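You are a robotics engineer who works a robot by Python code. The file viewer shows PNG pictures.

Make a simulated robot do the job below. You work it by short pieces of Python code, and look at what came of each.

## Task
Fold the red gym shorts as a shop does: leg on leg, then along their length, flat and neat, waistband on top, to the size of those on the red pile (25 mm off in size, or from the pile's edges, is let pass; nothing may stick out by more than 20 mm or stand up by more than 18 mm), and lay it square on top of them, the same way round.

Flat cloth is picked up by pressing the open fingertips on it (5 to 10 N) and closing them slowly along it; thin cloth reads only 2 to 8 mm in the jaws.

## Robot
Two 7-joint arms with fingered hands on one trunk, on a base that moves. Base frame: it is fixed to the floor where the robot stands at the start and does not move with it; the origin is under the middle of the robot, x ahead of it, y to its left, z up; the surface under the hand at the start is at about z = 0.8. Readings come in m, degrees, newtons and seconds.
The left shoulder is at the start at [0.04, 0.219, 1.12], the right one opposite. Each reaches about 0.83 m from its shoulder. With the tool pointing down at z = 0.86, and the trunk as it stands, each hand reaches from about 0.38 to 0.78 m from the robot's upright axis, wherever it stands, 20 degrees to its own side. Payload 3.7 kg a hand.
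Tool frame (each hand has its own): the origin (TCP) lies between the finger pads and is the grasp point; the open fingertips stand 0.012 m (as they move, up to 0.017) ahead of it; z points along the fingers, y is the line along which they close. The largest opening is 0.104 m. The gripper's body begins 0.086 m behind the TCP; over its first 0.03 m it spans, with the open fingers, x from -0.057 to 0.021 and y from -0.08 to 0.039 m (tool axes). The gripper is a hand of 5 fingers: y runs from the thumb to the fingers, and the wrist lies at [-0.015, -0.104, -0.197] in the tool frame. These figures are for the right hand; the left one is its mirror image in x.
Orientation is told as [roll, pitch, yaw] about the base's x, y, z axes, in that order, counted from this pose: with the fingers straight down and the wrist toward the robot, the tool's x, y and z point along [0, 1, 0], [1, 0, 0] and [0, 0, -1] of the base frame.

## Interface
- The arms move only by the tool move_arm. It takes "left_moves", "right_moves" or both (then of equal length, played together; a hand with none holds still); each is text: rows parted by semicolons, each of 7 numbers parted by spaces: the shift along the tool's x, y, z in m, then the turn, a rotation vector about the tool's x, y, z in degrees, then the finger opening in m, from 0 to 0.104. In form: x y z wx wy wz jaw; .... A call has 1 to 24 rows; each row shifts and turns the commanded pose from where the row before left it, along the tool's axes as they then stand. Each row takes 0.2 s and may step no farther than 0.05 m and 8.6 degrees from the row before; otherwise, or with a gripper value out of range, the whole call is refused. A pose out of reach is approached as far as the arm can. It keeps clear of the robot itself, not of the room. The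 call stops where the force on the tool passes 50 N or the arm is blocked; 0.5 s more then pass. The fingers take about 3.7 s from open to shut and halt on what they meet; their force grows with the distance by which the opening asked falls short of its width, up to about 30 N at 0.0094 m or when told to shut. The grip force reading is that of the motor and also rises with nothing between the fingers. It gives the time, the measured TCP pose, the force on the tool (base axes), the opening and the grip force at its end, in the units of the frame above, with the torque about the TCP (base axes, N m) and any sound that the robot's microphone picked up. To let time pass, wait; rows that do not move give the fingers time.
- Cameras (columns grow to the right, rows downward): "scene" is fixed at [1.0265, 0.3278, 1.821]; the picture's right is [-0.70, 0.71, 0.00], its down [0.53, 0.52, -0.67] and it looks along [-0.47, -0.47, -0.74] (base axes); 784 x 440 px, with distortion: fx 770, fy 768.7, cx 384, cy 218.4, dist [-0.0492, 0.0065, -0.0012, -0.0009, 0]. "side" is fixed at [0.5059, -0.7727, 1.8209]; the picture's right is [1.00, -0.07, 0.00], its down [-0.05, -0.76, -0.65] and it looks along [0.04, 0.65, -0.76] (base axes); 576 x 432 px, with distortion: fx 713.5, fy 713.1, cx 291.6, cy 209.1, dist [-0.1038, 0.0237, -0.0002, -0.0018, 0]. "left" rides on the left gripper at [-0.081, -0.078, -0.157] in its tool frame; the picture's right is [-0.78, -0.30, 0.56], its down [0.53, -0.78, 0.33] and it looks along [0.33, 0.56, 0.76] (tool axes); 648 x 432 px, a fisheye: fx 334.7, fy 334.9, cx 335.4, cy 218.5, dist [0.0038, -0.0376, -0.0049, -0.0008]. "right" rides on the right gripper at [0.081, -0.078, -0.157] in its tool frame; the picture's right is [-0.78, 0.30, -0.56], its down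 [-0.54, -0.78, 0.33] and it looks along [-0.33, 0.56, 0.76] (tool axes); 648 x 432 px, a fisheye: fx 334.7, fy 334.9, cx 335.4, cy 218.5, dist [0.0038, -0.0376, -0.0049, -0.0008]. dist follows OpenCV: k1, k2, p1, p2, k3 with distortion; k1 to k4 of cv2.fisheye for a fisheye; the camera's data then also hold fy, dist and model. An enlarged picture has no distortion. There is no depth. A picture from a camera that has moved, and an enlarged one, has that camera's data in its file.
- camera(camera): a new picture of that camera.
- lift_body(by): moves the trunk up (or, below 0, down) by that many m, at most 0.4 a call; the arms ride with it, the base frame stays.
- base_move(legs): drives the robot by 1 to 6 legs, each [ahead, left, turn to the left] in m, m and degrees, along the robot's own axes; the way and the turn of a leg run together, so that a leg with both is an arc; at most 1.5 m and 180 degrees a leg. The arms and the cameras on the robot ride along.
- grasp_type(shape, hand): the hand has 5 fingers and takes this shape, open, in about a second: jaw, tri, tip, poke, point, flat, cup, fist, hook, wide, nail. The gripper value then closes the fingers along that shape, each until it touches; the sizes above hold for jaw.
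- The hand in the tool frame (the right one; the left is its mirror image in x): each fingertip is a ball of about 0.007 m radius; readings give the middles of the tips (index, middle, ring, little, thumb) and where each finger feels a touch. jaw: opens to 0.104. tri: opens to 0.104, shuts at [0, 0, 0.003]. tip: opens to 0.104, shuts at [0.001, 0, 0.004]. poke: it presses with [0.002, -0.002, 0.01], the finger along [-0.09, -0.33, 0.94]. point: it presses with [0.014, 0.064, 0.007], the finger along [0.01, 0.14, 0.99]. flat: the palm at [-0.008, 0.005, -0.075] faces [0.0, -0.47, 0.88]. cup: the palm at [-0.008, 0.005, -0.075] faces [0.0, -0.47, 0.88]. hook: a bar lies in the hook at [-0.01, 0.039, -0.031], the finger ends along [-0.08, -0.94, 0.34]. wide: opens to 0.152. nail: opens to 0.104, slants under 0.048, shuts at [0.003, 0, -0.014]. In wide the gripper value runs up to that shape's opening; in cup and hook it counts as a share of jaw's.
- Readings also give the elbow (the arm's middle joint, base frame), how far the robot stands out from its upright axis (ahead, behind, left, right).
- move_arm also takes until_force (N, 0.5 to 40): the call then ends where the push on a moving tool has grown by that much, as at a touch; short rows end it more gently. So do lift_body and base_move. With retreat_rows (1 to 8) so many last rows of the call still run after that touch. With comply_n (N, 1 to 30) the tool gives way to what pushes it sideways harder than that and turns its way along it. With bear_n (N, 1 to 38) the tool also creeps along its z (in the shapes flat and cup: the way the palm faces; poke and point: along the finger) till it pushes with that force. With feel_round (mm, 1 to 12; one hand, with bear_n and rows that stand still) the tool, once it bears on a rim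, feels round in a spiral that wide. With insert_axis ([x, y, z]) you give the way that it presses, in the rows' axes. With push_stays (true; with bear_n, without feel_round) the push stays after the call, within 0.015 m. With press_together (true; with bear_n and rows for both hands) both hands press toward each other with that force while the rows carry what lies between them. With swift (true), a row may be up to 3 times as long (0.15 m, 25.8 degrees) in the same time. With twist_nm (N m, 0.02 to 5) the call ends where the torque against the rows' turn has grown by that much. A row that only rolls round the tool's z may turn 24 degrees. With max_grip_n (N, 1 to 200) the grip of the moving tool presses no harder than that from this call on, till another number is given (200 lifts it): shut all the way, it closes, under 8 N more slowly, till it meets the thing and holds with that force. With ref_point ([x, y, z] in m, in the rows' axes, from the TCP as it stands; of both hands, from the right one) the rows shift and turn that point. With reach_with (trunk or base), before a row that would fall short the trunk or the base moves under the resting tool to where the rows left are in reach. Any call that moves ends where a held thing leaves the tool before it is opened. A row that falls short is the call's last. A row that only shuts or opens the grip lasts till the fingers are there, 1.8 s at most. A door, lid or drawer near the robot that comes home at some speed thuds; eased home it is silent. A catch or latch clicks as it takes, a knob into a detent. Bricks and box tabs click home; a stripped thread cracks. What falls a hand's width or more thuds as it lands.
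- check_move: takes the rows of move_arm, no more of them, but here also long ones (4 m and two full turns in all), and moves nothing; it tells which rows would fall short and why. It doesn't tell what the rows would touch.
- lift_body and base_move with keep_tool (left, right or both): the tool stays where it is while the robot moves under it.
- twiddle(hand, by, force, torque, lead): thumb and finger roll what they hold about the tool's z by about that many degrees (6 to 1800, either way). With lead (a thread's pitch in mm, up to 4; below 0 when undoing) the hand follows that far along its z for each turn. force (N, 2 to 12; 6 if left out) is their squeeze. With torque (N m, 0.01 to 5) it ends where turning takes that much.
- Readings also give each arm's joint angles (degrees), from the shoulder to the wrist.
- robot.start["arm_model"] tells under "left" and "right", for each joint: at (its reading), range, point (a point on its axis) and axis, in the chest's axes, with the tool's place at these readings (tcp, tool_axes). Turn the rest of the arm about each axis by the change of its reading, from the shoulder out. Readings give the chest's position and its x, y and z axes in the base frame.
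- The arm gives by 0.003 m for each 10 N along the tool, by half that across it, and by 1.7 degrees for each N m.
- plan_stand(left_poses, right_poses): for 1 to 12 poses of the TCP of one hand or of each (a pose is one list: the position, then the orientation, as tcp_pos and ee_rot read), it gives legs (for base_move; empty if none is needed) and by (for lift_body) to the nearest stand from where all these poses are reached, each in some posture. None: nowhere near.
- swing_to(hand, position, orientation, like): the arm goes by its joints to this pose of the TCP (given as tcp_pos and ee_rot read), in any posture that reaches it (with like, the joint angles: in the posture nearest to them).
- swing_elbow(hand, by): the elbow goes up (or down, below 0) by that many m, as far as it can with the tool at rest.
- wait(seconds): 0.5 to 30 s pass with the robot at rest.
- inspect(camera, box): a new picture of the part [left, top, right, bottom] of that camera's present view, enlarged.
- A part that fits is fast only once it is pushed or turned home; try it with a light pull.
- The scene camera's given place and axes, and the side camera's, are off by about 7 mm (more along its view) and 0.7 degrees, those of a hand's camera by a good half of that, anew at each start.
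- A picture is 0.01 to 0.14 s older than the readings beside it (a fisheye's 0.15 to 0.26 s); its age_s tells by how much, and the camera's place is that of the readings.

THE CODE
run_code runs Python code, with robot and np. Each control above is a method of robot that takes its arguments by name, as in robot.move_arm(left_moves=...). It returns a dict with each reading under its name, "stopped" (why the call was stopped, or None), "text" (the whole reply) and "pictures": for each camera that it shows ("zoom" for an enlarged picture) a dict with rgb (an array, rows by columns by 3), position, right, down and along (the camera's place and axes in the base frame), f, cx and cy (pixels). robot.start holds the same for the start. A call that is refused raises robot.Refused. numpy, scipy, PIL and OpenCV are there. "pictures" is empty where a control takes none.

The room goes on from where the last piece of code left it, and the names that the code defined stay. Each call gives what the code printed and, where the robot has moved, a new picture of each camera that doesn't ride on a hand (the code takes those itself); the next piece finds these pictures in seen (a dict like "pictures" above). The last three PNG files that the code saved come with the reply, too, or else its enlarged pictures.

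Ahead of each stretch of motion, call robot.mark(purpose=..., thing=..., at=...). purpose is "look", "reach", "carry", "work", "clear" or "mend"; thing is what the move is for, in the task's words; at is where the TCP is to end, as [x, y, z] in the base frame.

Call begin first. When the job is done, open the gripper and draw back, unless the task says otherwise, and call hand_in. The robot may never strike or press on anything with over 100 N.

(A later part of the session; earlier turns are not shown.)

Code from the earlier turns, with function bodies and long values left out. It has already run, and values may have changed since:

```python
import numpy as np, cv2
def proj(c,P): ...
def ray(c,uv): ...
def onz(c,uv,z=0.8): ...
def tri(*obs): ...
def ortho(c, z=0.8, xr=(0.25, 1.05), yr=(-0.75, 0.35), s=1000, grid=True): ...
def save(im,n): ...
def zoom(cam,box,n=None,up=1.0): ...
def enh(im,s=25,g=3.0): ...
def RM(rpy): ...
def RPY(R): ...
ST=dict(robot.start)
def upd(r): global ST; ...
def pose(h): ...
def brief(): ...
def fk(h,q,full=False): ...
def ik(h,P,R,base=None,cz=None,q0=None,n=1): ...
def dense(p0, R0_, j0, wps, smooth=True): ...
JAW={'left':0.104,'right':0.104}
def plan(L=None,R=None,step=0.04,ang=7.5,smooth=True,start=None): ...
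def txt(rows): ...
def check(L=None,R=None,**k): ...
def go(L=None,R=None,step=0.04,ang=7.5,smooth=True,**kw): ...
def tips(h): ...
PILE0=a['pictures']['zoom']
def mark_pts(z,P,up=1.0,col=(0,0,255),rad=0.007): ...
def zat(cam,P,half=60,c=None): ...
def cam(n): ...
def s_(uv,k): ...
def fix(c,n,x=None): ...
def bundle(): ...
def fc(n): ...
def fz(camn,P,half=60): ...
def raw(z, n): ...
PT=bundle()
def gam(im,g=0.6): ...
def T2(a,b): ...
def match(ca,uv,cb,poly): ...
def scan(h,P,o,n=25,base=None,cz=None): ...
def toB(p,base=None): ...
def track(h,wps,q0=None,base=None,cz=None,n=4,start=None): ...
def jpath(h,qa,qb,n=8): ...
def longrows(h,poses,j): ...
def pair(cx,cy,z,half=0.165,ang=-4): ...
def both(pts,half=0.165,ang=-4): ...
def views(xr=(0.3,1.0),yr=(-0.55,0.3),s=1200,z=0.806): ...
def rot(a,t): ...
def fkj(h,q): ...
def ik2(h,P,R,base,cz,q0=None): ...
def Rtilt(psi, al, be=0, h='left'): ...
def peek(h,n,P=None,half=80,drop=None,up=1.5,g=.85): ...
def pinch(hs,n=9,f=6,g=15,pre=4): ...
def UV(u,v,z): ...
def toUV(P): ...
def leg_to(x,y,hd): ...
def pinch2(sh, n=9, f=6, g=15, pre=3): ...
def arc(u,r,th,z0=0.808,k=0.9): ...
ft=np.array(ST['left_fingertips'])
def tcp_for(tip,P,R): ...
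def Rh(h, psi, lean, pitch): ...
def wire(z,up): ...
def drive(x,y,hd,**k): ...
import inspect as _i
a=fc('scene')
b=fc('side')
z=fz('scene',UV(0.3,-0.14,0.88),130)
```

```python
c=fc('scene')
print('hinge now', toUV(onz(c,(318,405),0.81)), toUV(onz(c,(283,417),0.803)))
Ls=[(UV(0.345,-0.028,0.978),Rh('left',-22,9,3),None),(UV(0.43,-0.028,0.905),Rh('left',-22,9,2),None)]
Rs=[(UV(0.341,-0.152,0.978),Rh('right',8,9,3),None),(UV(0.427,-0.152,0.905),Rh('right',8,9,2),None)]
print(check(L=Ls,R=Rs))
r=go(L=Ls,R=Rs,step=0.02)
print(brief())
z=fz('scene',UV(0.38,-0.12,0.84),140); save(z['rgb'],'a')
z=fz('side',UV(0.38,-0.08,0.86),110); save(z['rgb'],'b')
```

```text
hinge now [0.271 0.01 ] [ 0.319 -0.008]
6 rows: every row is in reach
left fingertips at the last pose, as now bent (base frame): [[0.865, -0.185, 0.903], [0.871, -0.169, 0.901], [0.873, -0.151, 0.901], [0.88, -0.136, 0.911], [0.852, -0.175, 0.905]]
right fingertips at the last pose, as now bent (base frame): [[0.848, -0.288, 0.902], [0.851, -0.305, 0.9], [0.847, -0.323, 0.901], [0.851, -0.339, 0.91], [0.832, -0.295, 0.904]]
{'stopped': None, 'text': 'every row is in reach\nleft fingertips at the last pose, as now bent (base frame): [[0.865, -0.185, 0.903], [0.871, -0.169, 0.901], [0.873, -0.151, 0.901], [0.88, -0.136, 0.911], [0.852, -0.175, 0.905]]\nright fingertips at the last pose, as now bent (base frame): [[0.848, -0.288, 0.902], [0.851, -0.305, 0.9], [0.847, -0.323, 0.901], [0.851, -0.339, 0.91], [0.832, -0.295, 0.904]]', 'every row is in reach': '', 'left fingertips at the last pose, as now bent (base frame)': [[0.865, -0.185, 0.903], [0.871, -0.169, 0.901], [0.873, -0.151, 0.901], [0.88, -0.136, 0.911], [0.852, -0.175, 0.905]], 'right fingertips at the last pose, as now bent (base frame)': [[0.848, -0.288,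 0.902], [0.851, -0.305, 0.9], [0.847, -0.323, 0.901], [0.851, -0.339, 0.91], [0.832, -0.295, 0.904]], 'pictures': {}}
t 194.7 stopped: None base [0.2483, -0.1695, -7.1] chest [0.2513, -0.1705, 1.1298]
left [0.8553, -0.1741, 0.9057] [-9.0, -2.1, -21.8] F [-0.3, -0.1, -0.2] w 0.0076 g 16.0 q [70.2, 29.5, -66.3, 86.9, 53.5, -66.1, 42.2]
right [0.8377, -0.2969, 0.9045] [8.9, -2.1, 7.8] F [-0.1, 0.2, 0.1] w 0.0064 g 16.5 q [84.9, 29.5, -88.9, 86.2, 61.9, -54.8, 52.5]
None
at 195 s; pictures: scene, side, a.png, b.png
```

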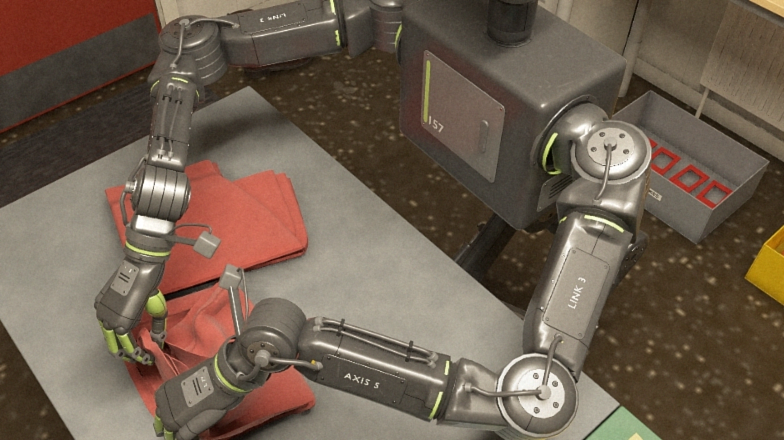

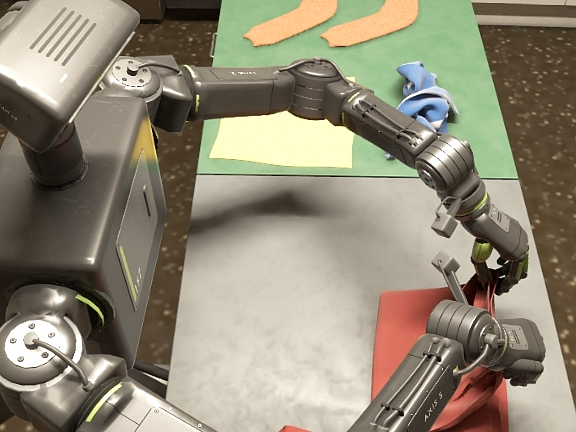

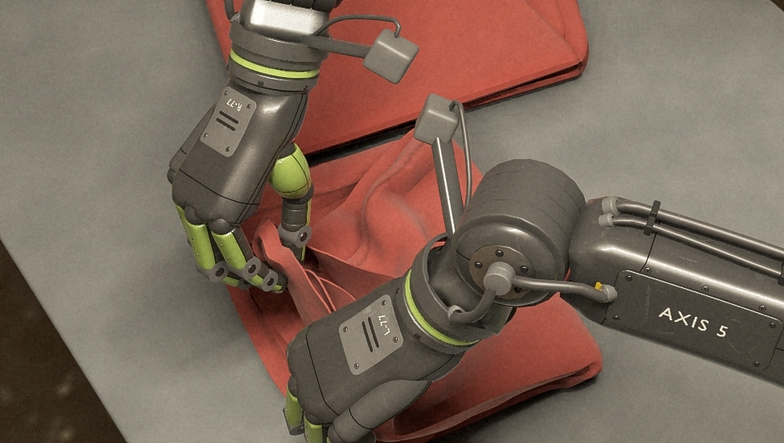

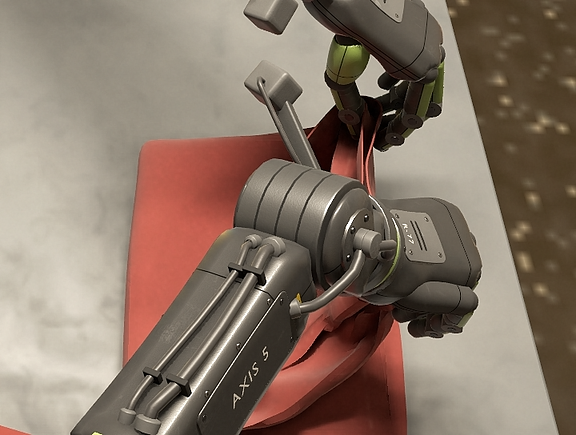

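```python
c=fc('scene'); s=fc('side')
zs=fz('side',UV(0.38,-0.08,0.86),110)
print('fold side', [toUV(onz(s,p,0.81)) for p in [(380,291),(375,350),(372,395)]])
print('fold scene', toUV(onz(c,(316,404),0.81)))
l=fc('left'); r_=fc('right')
save(gam(l['rgb'],0.85),'a'); save(gam(r_['rgb'],0.85),'b')
```

```text
fold side [array([0.27 , 0.018]), array([ 0.259, -0.096]), array([ 0.253, -0.174])]
fold scene [0.272 0.007]
at 195 s; pictures: a.png, b.png
```

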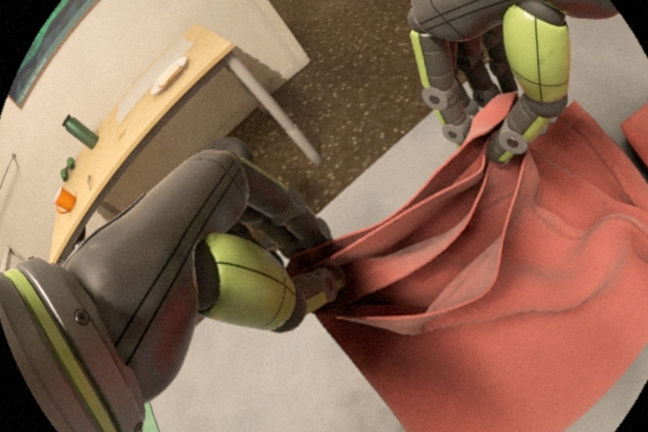

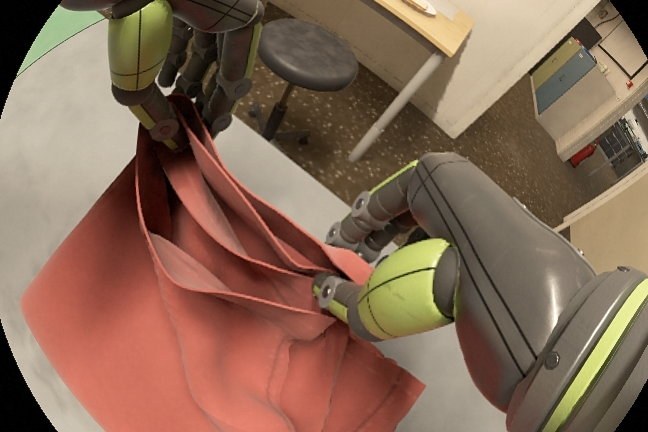

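```python
zl=fix(zoom('left',[280,70,580,370]),'left'); zr=fix(zoom('right',[100,70,420,370]),'right')
save(gam(zl['rgb'],0.8),'a'); save(gam(zr['rgb'],0.8),'b')
for n,a,b in [('L1 apex',(425,335),(165,285)),('L1 right',(530,152),(335,320)),('L43 corner',(512,93),(372,270))]:
    P=tri((l,a),(r_,b)); print(n,P, toUV(P[0] if isinstance(P,tuple) else P))
```

```text
L1 apex (array([ 0.8329, -0.1839,  0.6948]), array([0.0109, 0.0109])) [ 0.409 -0.04 ]
L1 right (array([ 0.816 , -0.3094,  0.9016]), array([0.0009, 0.0009])) [ 0.407 -0.167]
L43 corner (array([ 0.8176, -0.2945,  0.9609]), array([0.0012, 0.0012])) [ 0.407 -0.152]
at 195 s; pictures: a.png, b.png
```

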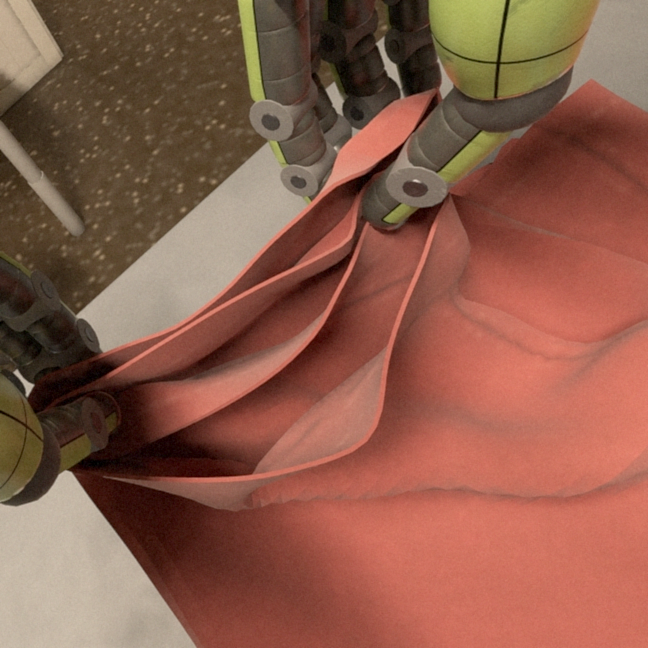

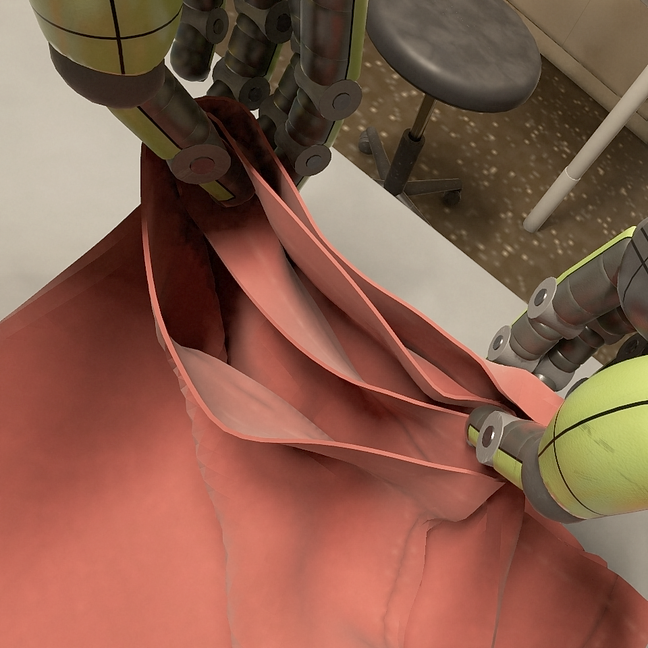

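```python
Ls=[(UV(0.468,-0.025,0.872),Rh('left',-22,9,1),None),(UV(0.497,-0.024,0.845),Rh('left',-22,9,0),None)]
Rs=[(UV(0.470,-0.159,0.874),Rh('right',8,9,1),None),(UV(0.500,-0.162,0.847),Rh('right',8,9,0),None)]
r=go(L=Ls,R=Rs,step=0.015)
print(brief())
z=fz('scene',UV(0.38,-0.12,0.84),140); save(z['rgb'],'a')
l=fc('left'); r_=fc('right'); s=fc('side')
save(gam(l['rgb'],0.85),'b'); save(gam(r_['rgb'],0.85),'c')
```

```text
t 196.7 stopped: None base [0.2483, -0.1695, -7.1] chest [0.2526, -0.1707, 1.1305]
left [0.9227, -0.1807, 0.8439] [-9.2, 0.2, -22.2] F [-0.9, -3.8, 0.0] w 0.0074 g 16.4 q [70.0, 18.7, -67.9, 59.0, 59.1, -55.4, 26.1]
right [0.9095, -0.314, 0.8462] [9.3, 0.1, 7.9] F [0.1, 3.8, 0.2] w 0.0062 g 15.8 q [79.2, 18.0, -86.9, 56.6, 71.8, -47.0, 30.9]
None
at 197 s; pictures: scene, side, a.png, b.png, c.png
```

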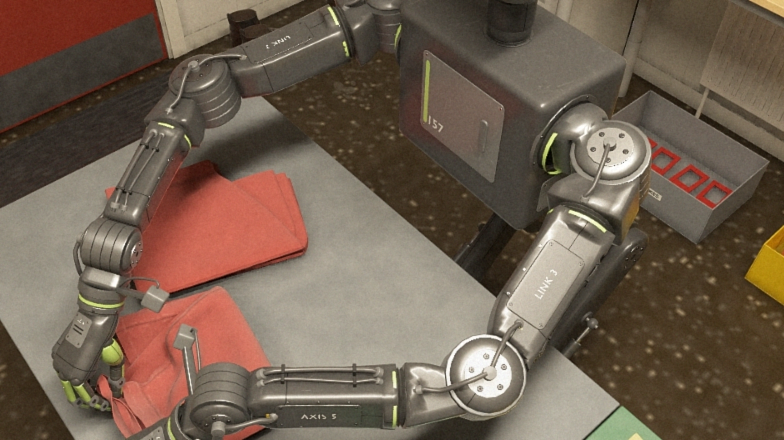

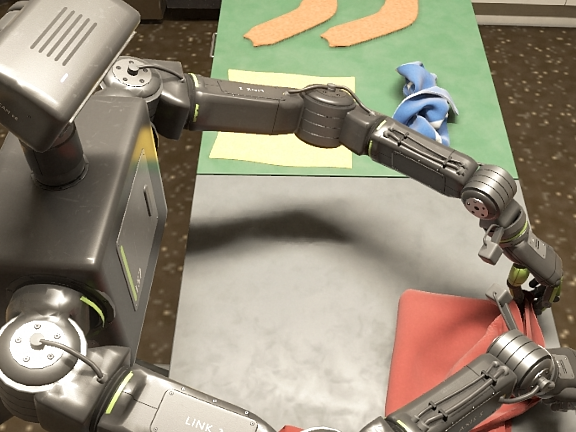

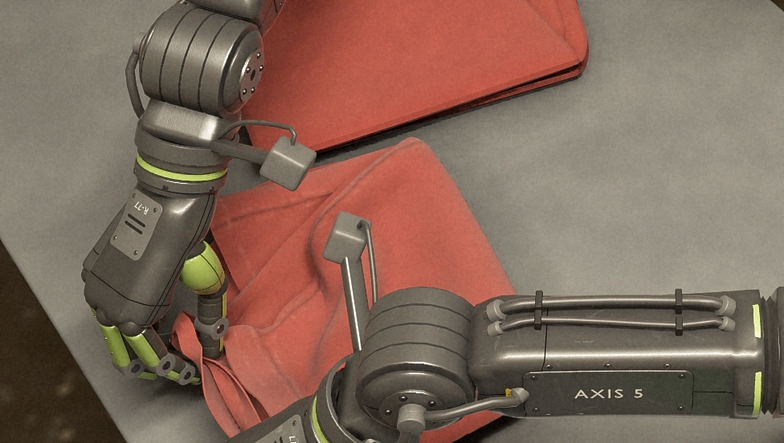

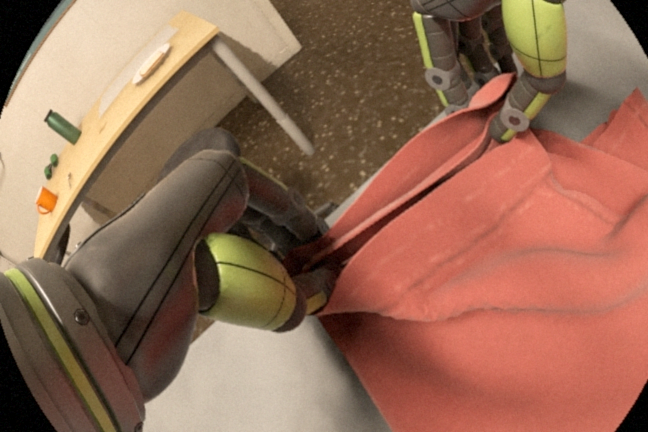

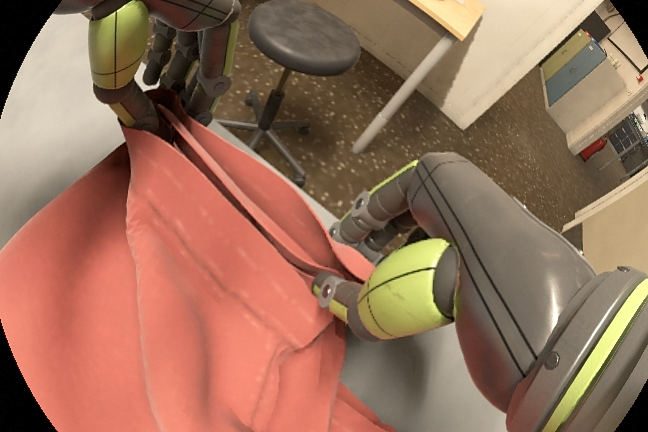

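```python
c=fc('scene')
print('fold side', [toUV(onz(s,p,0.81)) for p in [(401,292),(393,350),(387,410)]])
z=fz('scene',UV(0.38,-0.2,0.82),90); save(z['rgb'],'a')
print('fold outer', toUV(onz(c,(220,288),0.812)), toUV(onz(c,(266,355),0.812)))
print('hem corner L', toUV(onz(l,(637,90),0.82)))
z2=fz('side',UV(0.42,-0.05,0.83),90); save(z2['rgb'],'b')
save(ortho(c,0.812,(0.55,1.05),(-0.55,-0.05),1500),'c')
```

```text
fold side [array([0.305, 0.017]), array([ 0.288, -0.095]), array([ 0.275, -0.198])]
fold outer [ 0.275 -0.258] [ 0.284 -0.106]
hem corner L [ 0.442 -0.306]
at 200 s; pictures: a.png, b.png, c.png
```

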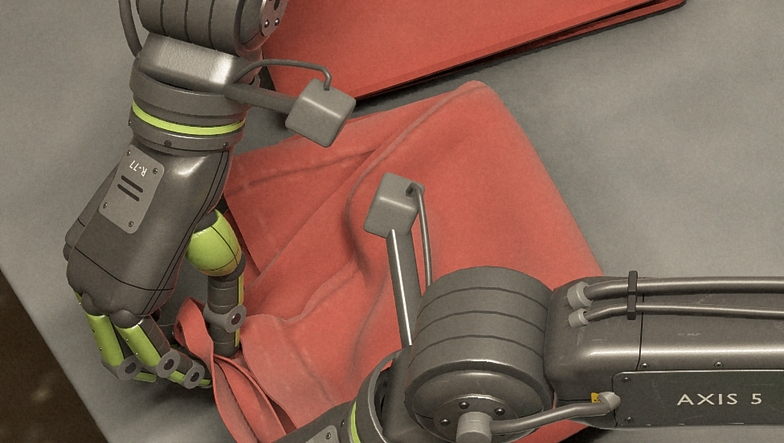

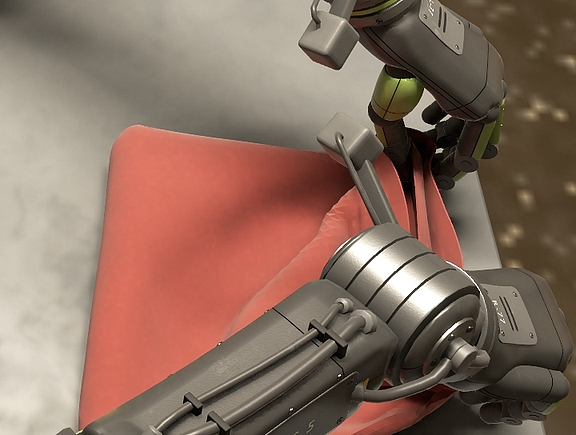

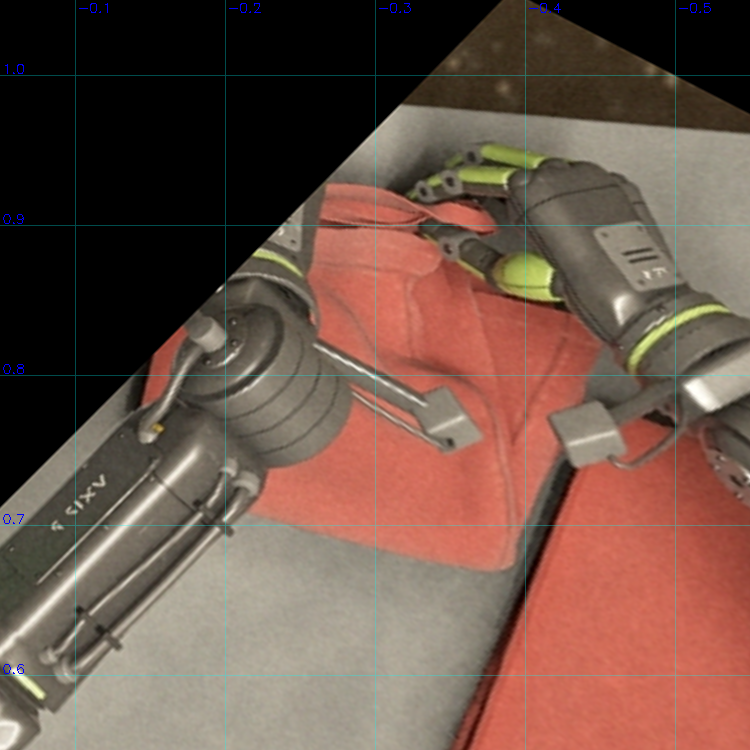

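```python
RL=Rh('left',-20,9,6); RR=Rh('right',6,9,6)
Ls=[(UV(0.500,-0.026,0.828),Rh('left',-22,9,0),None),(UV(0.522,-0.032,0.828),Rh('left',-22,9,0),0.045),(UV(0.565,-0.036,0.829),RL,0.045)]
Rs=[(UV(0.500,-0.160,0.828),Rh('right',8,9,0),None),(UV(0.522,-0.156,0.828),Rh('right',8,9,0),0.045),(UV(0.565,-0.162,0.829),RR,0.045)]
o=check(L=Ls,R=Rs)
print(tips('left'),tips('right'))
print(ST['trunk travel left (down, up)'])
```

```text
3 rows: every row is in reach
left fingertips at the last pose, as now bent (base frame): [[0.999, -0.206, 0.828], [1.003, -0.191, 0.827], [1.005, -0.172, 0.826], [1.011, -0.157, 0.836], [0.985, -0.198, 0.829]]
right fingertips at the last pose, as now bent (base frame): [[0.984, -0.318, 0.828], [0.986, -0.334, 0.826], [0.981, -0.352, 0.826], [0.983, -0.369, 0.836], [0.967, -0.323, 0.829]]
[[ 0.93217886 -0.19212002  0.84133982]
 [ 0.93672155 -0.17620935  0.83969521]
 [ 0.93958551 -0.15781014  0.83961233]
 [ 0.94855261 -0.14333272  0.84883651]
 [ 0.91933517 -0.18232638  0.84364941]] [[ 0.91942726 -0.30554279  0.84357986]
 [ 0.9224023  -0.32264699  0.84124418]
 [ 0.91874501 -0.34066281  0.84196156]
 [ 0.92263846 -0.35695804  0.85159049]
 [ 0.90323128 -0.31248045  0.84599005]]
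[-0.368, 0.103]
at 202 s; pictures: scene, side
```

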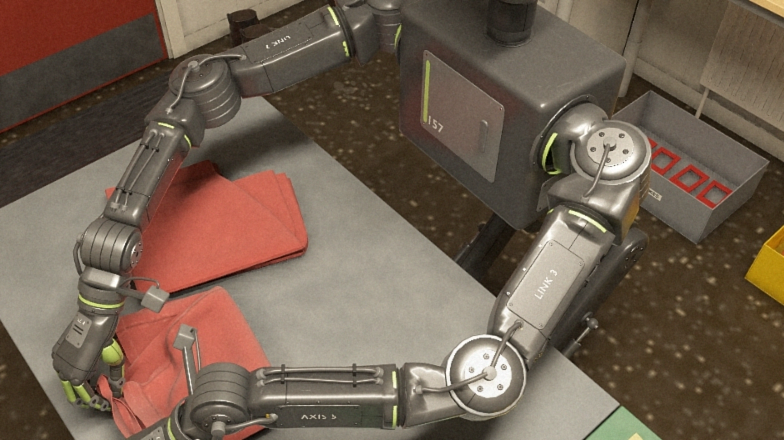

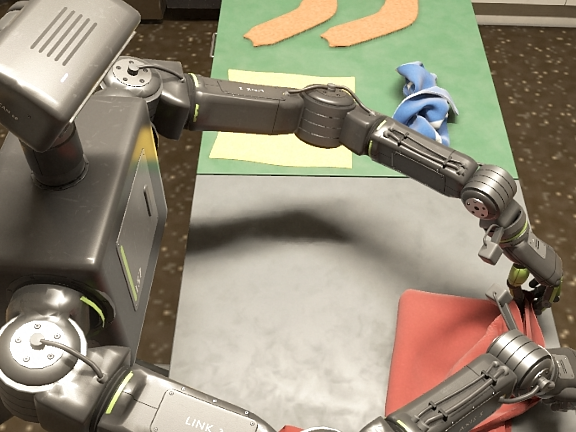

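```python
r=robot.camera(camera='scene')
print(r.get('clock'))
brief(); print(JAW)
for h in ('left','right'): print(h,toUV(pose(h)[0]))
```

```text
None
t 196.7 stopped: None base [0.2483, -0.1695, -7.1] chest [0.2526, -0.1707, 1.1305]
left [0.9227, -0.1807, 0.8439] [-9.2, 0.2, -22.2] F [-0.9, -3.8, 0.0] w 0.0074 g 16.4 q [70.0, 18.7, -67.9, 59.0, 59.1, -55.4, 26.1]
right [0.9095, -0.314, 0.8462] [9.3, 0.1, 7.9] F [0.1, 3.8, 0.2] w 0.0062 g 15.8 q [79.2, 18.0, -86.9, 56.6, 71.8, -47.0, 30.9]
{'left': 0.0, 'right': 0.0}
left [ 0.497 -0.026]
right [ 0.5  -0.16]
at 204 s; pictures: none, as the robot has not moved
```

```python
robot.mark(purpose='clear',thing='red gym shorts: waistband',at=[float(x) for x in UV(0.565,-0.1,0.83)])
r=go(L=[(UV(0.499,-0.026,0.828),Rh('left',-22,9,0),None)],R=[(UV(0.499,-0.159,0.828),Rh('right',8,9,0),None)],step=0.01)
rows=[]
n=8
for i in range(n):
    rows.append('0 %.4f 0 0 0 0 %.4f'%(0.0025, 0.008+(0.046-0.008)*(i+1)/n))
t='; '.join(rows)
r=robot.move_arm(left_moves=t,right_moves=t); upd(r); JAW['left']=JAW['right']=0.046
brief()
l=fc('left'); r_=fc('right')
save(gam(l['rgb'],0.85),'b'); save(gam(r_['rgb'],0.85),'c')
```

```text
t 207.9 stopped: None base [0.2483, -0.1695, -7.1] chest [0.2523, -0.1707, 1.1305]
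left [0.9425, -0.1861, 0.8291] [-8.7, 0.0, -21.7] F [0.0, -0.1, 0.3] w 0.0452 g 0.0 q [70.3, 13.7, -67.3, 48.5, 60.0, -52.2, 20.9]
right [0.9273, -0.3116, 0.8286] [8.8, 0.1, 8.0] F [0.0, -0.1, 0.6] w 0.0322 g 1.7 q [78.1, 12.7, -87.2, 46.0, 75.4, -44.5, 24.2]
at 208 s; pictures: scene, side, b.png, c.png
```

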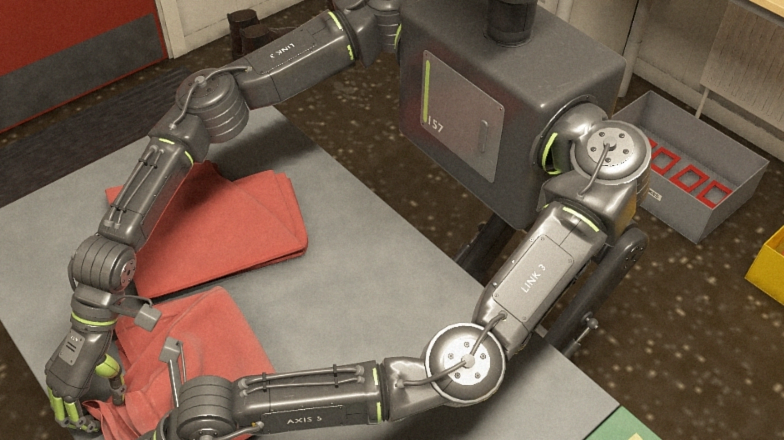

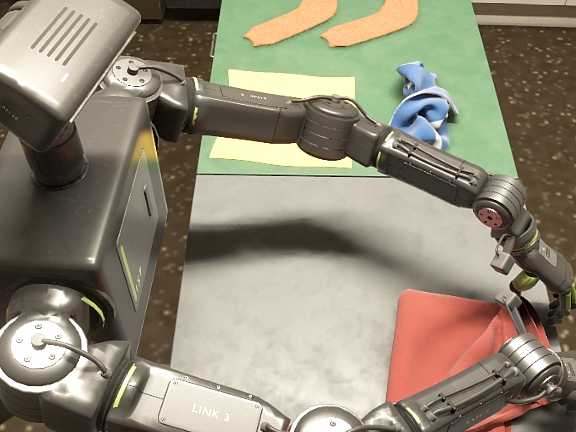

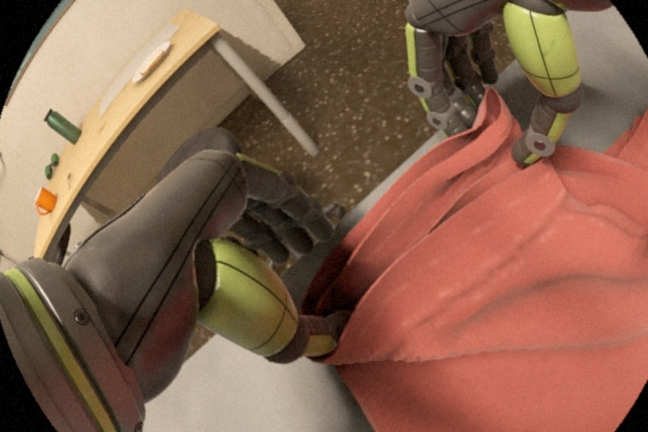

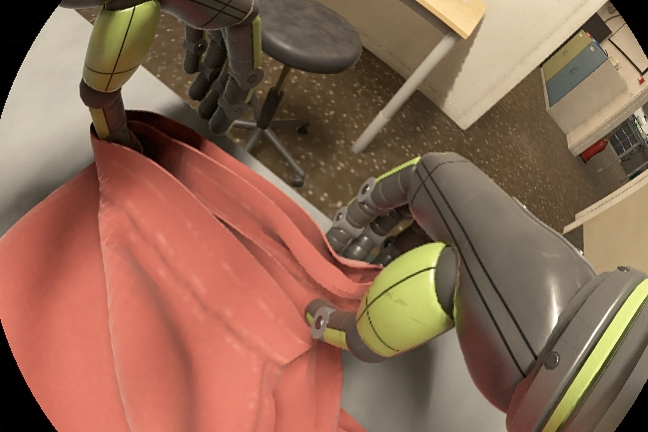

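```python
RL=Rh('left',-20,9,6); RR=Rh('right',6,9,6)
r=go(L=[(UV(0.567,-0.034,0.829),RL,0.046)],R=[(UV(0.567,-0.164,0.828),RR,0.046)],step=0.01)
brief()
l=fc('left'); r_=fc('right')
save(gam(l['rgb'],0.85),'b'); save(gam(r_['rgb'],0.85),'c')
```

```text
t 210.2 stopped: None base [0.2483, -0.1695, -7.1] chest [0.2525, -0.1708, 1.1305]
left [0.9911, -0.1966, 0.8287] [-9.1, -5.8, -18.9] F [-0.2, 0.2, -0.1] w 0.0438 g 0.1 q [72.8, 3.9, -63.9, 27.1, 62.2, -41.6, 10.5]
right [0.9761, -0.3264, 0.828] [9.2, -5.8, 5.1] F [-0.2, 0.4, 0.7] w 0.0458 g 0.0 q [76.8, 3.1, -81.1, 23.4, 80.2, -37.4, 8.9]
at 210 s; pictures: scene, side, b.png, c.png
```

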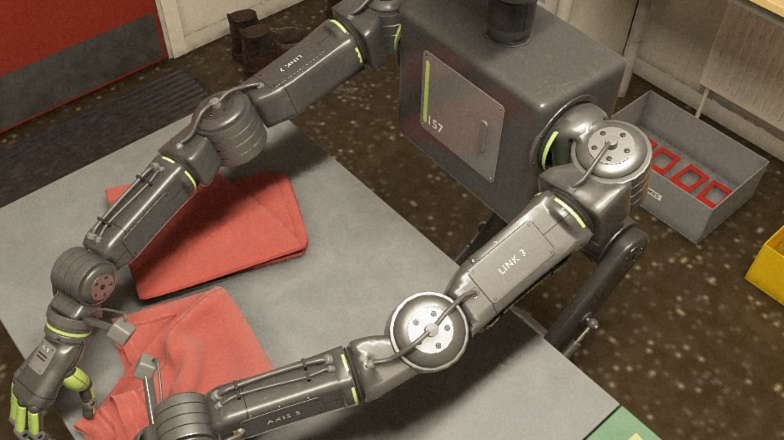

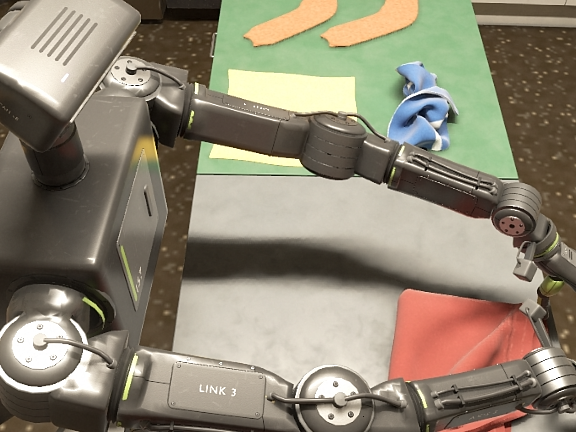

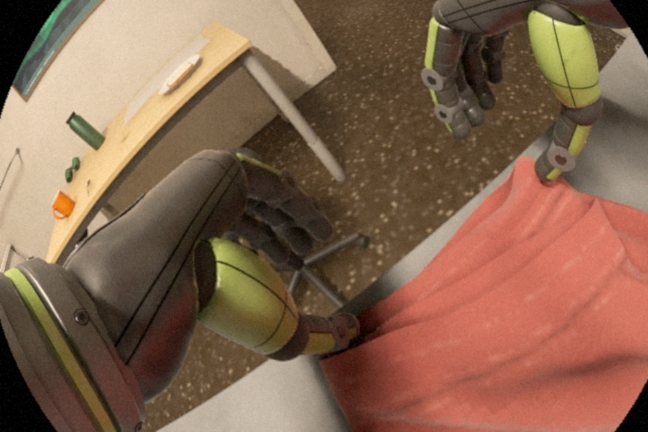

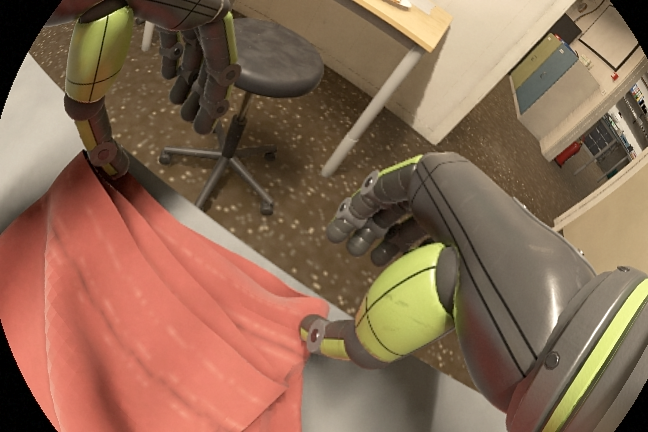

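```python
robot.mark(purpose='clear',thing='red gym shorts',at=[float(x) for x in UV(0.47,-0.1,0.98)])
Ls=[(UV(0.574,-0.034,0.85),Rh('left',-20,9,8),None),(UV(0.565,-0.02,0.91),Rh('left',-20,9,6),None),(UV(0.46,0.06,0.98),Rh('left',-25,9,0),0.06)]
Rs=[(UV(0.572,-0.164,0.85),Rh('right',6,9,8),None),(UV(0.56,-0.18,0.91),Rh('right',6,9,6),None),(UV(0.46,-0.27,0.98),Rh('right',6,9,0),0.06)]
r=go(L=Ls,R=Rs,step=0.03)
brief()
l=fc('left'); r_=fc('right'); c=fc('scene'); s=fc('side')
save(gam(l['rgb'],0.85),'a'); save(gam(r_['rgb'],0.85),'b')
z=fz('scene',UV(0.42,-0.14,0.82),130); save(z['rgb'],'c')
```

```text
t 213.2 stopped: None base [0.2483, -0.1695, -7.1] chest [0.2518, -0.1708, 1.1306]
left [0.8957, -0.0902, 0.9798] [-8.9, -0.1, -25.0] F [-0.1, 0.2, 0.2] w 0.0602 g 0.0 q [78.3, 34.9, -61.2, 76.3, 70.1, -70.8, 21.6]
right [0.8547, -0.4175, 0.9802] [8.7, -0.2, 6.1] F [0.3, 0.0, 0.2] w 0.0582 g 0.0 q [91.8, 39.1, -84.7, 78.0, 79.7, -59.6, 30.8]
at 213 s; pictures: scene, side, a.png, b.png, c.png
```

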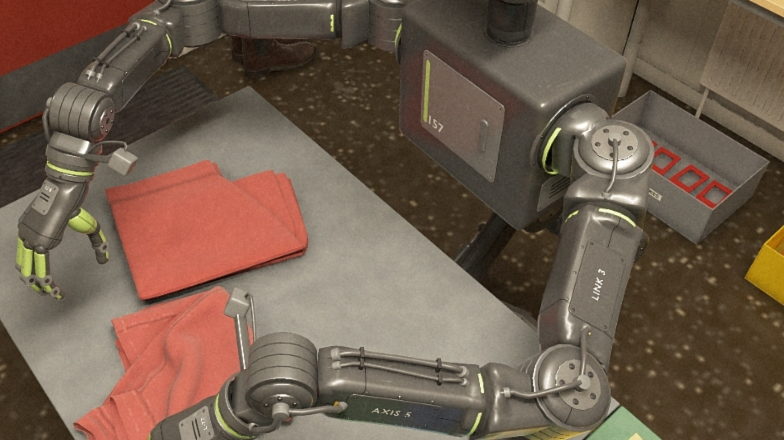

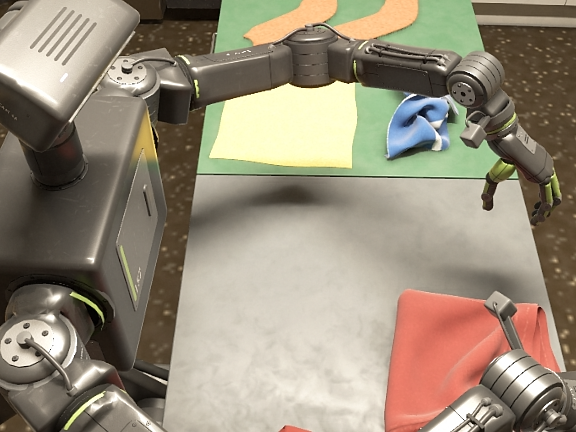

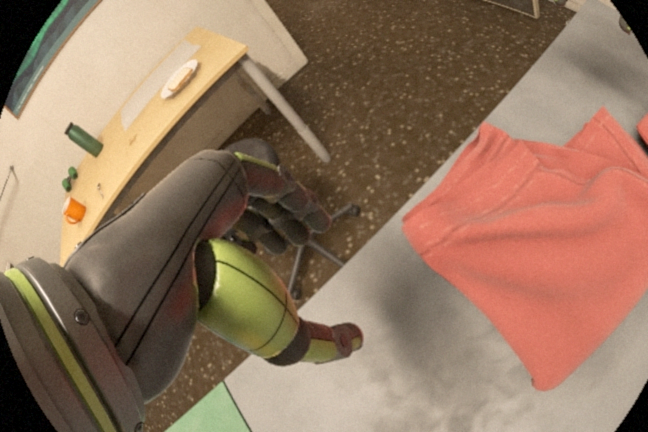

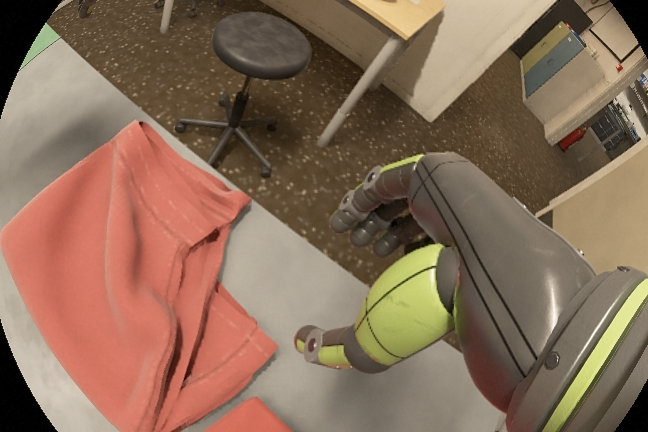

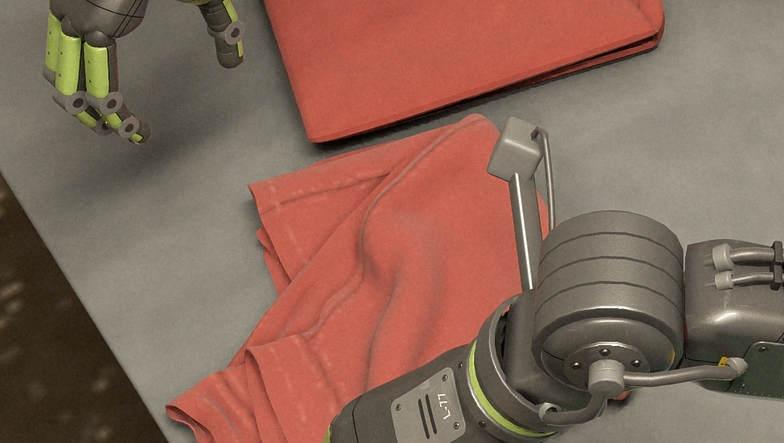

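```python
zr=fix(zoom('right',[0,100,330,430]),'right'); zl=fix(zoom('left',[370,90,648,400]),'left')
save(enh(ortho(zr,0.818,(0.62,1.02),(-0.5,-0.07),2000)),'a')
save(enh(ortho(zl,0.818,(0.62,1.02),(-0.5,-0.07),2000)),'b')
save(enh(zr['rgb']),'c')
```

```text
at 213 s; pictures: a.png, b.png, c.png
```

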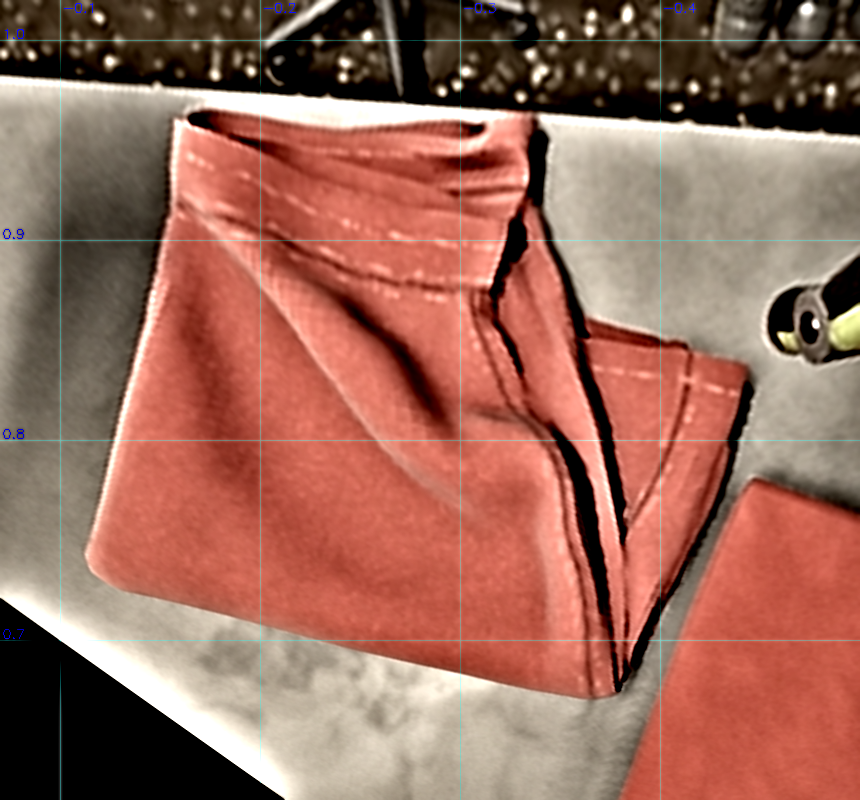

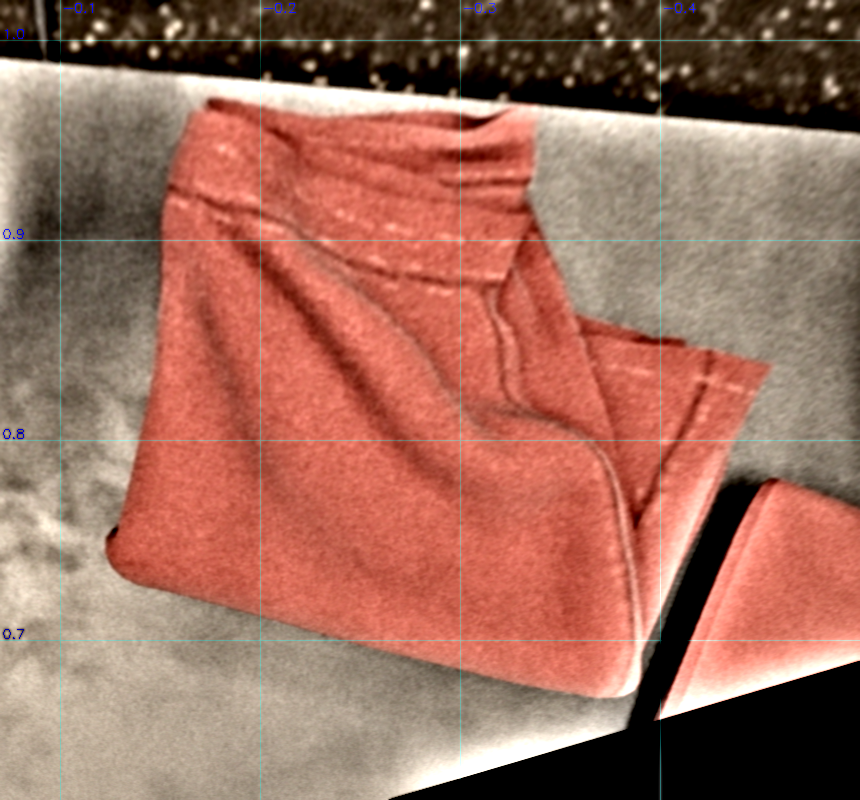

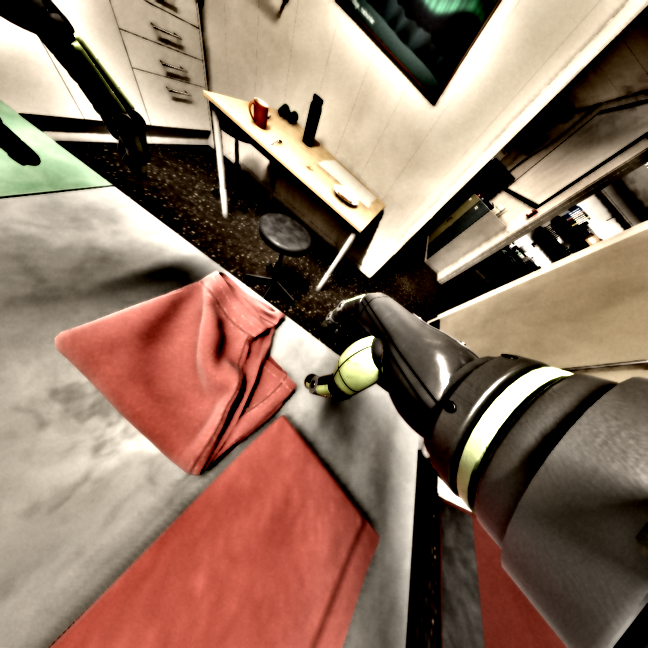

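```python
za=fz('side',np.array([0.85,-0.15,0.82]),95); save(gam(za['rgb'],0.9),'a')
zb=fz('left',np.array([0.85,-0.2,0.82]),110); save(gam(zb['rgb'],1.1),'b')
zc=fz('right',np.array([0.88,-0.27,0.82]),110); save(gam(zc['rgb'],1.1),'c')
print(l['position'],r_['position'])
for n,a,b in [('band centre corner',(403,221),(137,122)),('fold centre corner',(541,389),(1,238)),('L4 outer',(483,125),(250,198)),('hem',(603,108),(277,347))]:
    print(n,tri((l,a),(r_,b)))
```

```text
[ 0.79753737 -0.10999198  1.14570404] [ 0.76962457 -0.36981146  1.1474195 ]
band centre corner (array([ 0.9562, -0.17  ,  0.8311]), array([0.0045, 0.0045]))
fold centre corner (array([ 0.7385, -0.1249,  0.8233]), array([0.003, 0.003]))
L4 outer (array([ 0.9668, -0.3352,  0.8122]), array([0.0002, 0.0002]))
hem (array([ 0.8343, -0.4406,  0.8281]), array([0.0003, 0.0003]))
at 213 s; pictures: a.png, b.png, c.png
```

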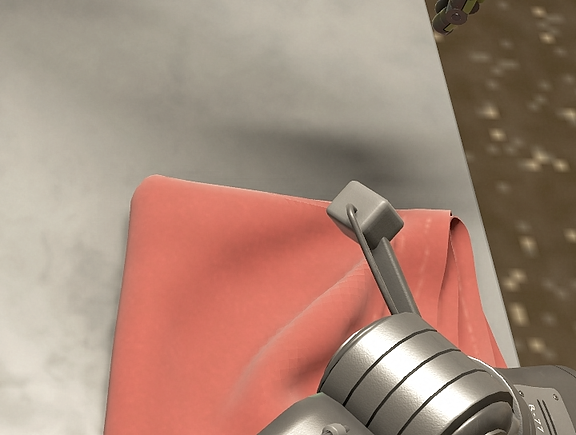

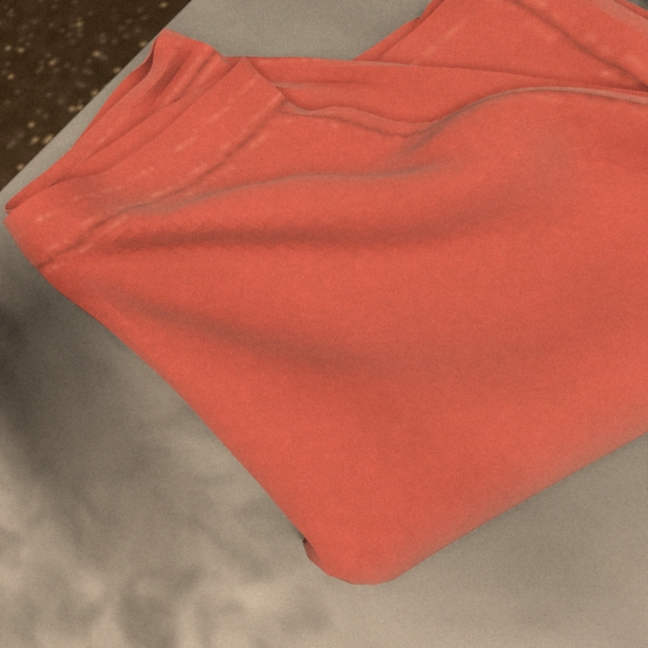

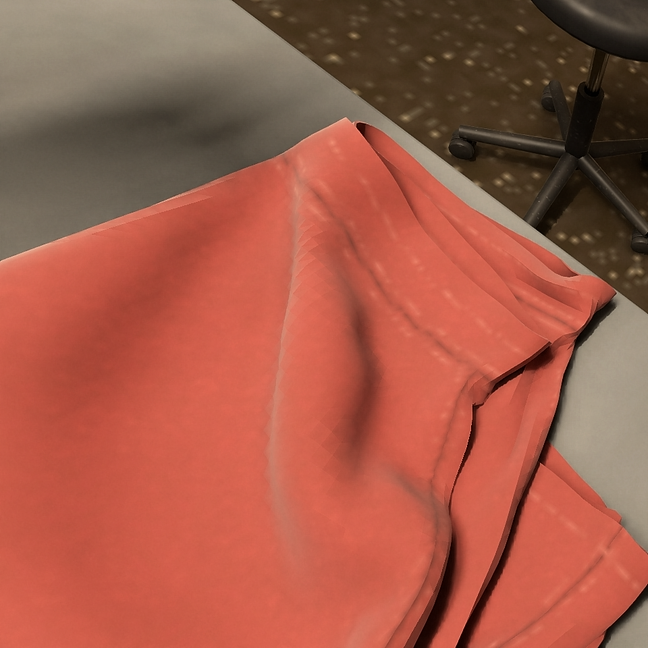

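```python
print(ft)
O2=np.array([0.733,-0.118]); th2=np.radians(-13.0)
ea=np.array([np.cos(th2),np.sin(th2)]); eb=np.array([np.sin(th2),-np.cos(th2)])
def AB(a,b,z): 
    p=O2+a*ea+b*eb; return np.array([p[0],p[1],z])
def toAB(P):
    d=np.array(P[:2])-O2; return np.round([d@ea,d@eb],3)
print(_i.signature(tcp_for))
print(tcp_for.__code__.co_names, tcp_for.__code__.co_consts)
# height profile along the centre edge from side + right + left cameras by stereo correlation
def zmap(c1,c2,pts,half=0.012,zs=np.arange(0.80,0.87,0.001)):
    import cv2
    out=[]
    g=np.linspace(-half,half,21)
    for P in pts:
        X,Y=np.meshgrid(P[0]+g,P[1]+g); best=[]
        for z in zs:
            Q=np.stack([X.ravel(),Y.ravel(),np.full(X.size,z)],1)
            v=[]
            for c_ in (c1,c2):
                uv=np.array([proj(c_,q) for q in Q[[0,20,440,420]]],np.float32)
                M=cv2.getPerspectiveTransform(np.float32([[0,0],[20,0],[20,20],[0,20]]),uv)
                im=cv2.warpPerspective(c_['rgb'][:,:,1].astype(np.float32),M,(21,21),flags=cv2.INTER_LINEAR|cv2.WARP_INVERSE_MAP)
                im=im-im.mean(); v.append(im/(np.linalg.norm(im)+1e-6))
            best.append((v[0]*v[1]).sum())
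        i=int(np.argmax(best)); out.append((round(zs[i],3),round(float(best[i]),2)))
    return out
# silhouettes in the packet frame from three cameras at z=0.82
for nm,cc,pts in [('side',s,[(401,293),(405,290),(450,296),(500,302),(538,304)]),('left',l,[(541,389),(531,378),(480,305),(430,262),(403,221)]),('right',r_,[(1,232),(50,185),(110,143),(137,122)])]:
    print(nm,[tuple(toAB(onz(cc,p,0.82))) for p in pts])
```

```text
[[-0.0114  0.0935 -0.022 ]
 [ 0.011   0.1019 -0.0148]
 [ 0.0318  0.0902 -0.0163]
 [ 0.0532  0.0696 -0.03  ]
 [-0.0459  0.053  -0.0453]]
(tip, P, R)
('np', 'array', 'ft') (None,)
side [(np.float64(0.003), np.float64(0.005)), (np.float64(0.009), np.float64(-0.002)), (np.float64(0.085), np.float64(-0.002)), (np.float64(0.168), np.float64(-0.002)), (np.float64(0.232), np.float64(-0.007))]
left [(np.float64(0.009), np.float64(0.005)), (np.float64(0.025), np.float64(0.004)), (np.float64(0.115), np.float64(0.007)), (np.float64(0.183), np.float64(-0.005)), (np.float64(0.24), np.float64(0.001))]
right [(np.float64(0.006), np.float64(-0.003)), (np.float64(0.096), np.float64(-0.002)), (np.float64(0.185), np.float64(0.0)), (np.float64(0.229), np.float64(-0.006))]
at 213 s; pictures: none, as the robot has not moved
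```

```python
Rf=Rh('left',-13,-6,24)
Pt=tcp_for(1,AB(0.085,0.033,0.845),Rf)
print(Pt,RPY(Rf))
for t_ in ft: 
    q=Pt+Rf@t_; print(toAB(q),round(q[2],4))
print('palm',Pt+Rf@np.array([0.008,0.005,-0.075]))
o=check(L=[(Pt+[0,0,0.04],Rf,None),(Pt+[0,0,-0.025],Rf,None)])
```

```text
[ 0.72239068 -0.15474944  0.78918436] [  6.56307518 -23.86033071 -15.6645697 ]
[0.074 0.056] 0.8458
[0.085 0.033] 0.845
[0.074 0.012] 0.8438
[ 0.049 -0.009] 0.8502
[0.028 0.09 ] 0.847
palm [ 0.6972488  -0.14834794  0.86018371]
9 rows: every row is in reach
left fingertips at the last pose, as now bent (base frame): [[0.755, -0.17, 0.775], [0.759, -0.154, 0.777], [0.762, -0.137, 0.782], [0.761, -0.123, 0.795], [0.691, -0.146, 0.746]]
at 213 s; pictures: scene, side
```

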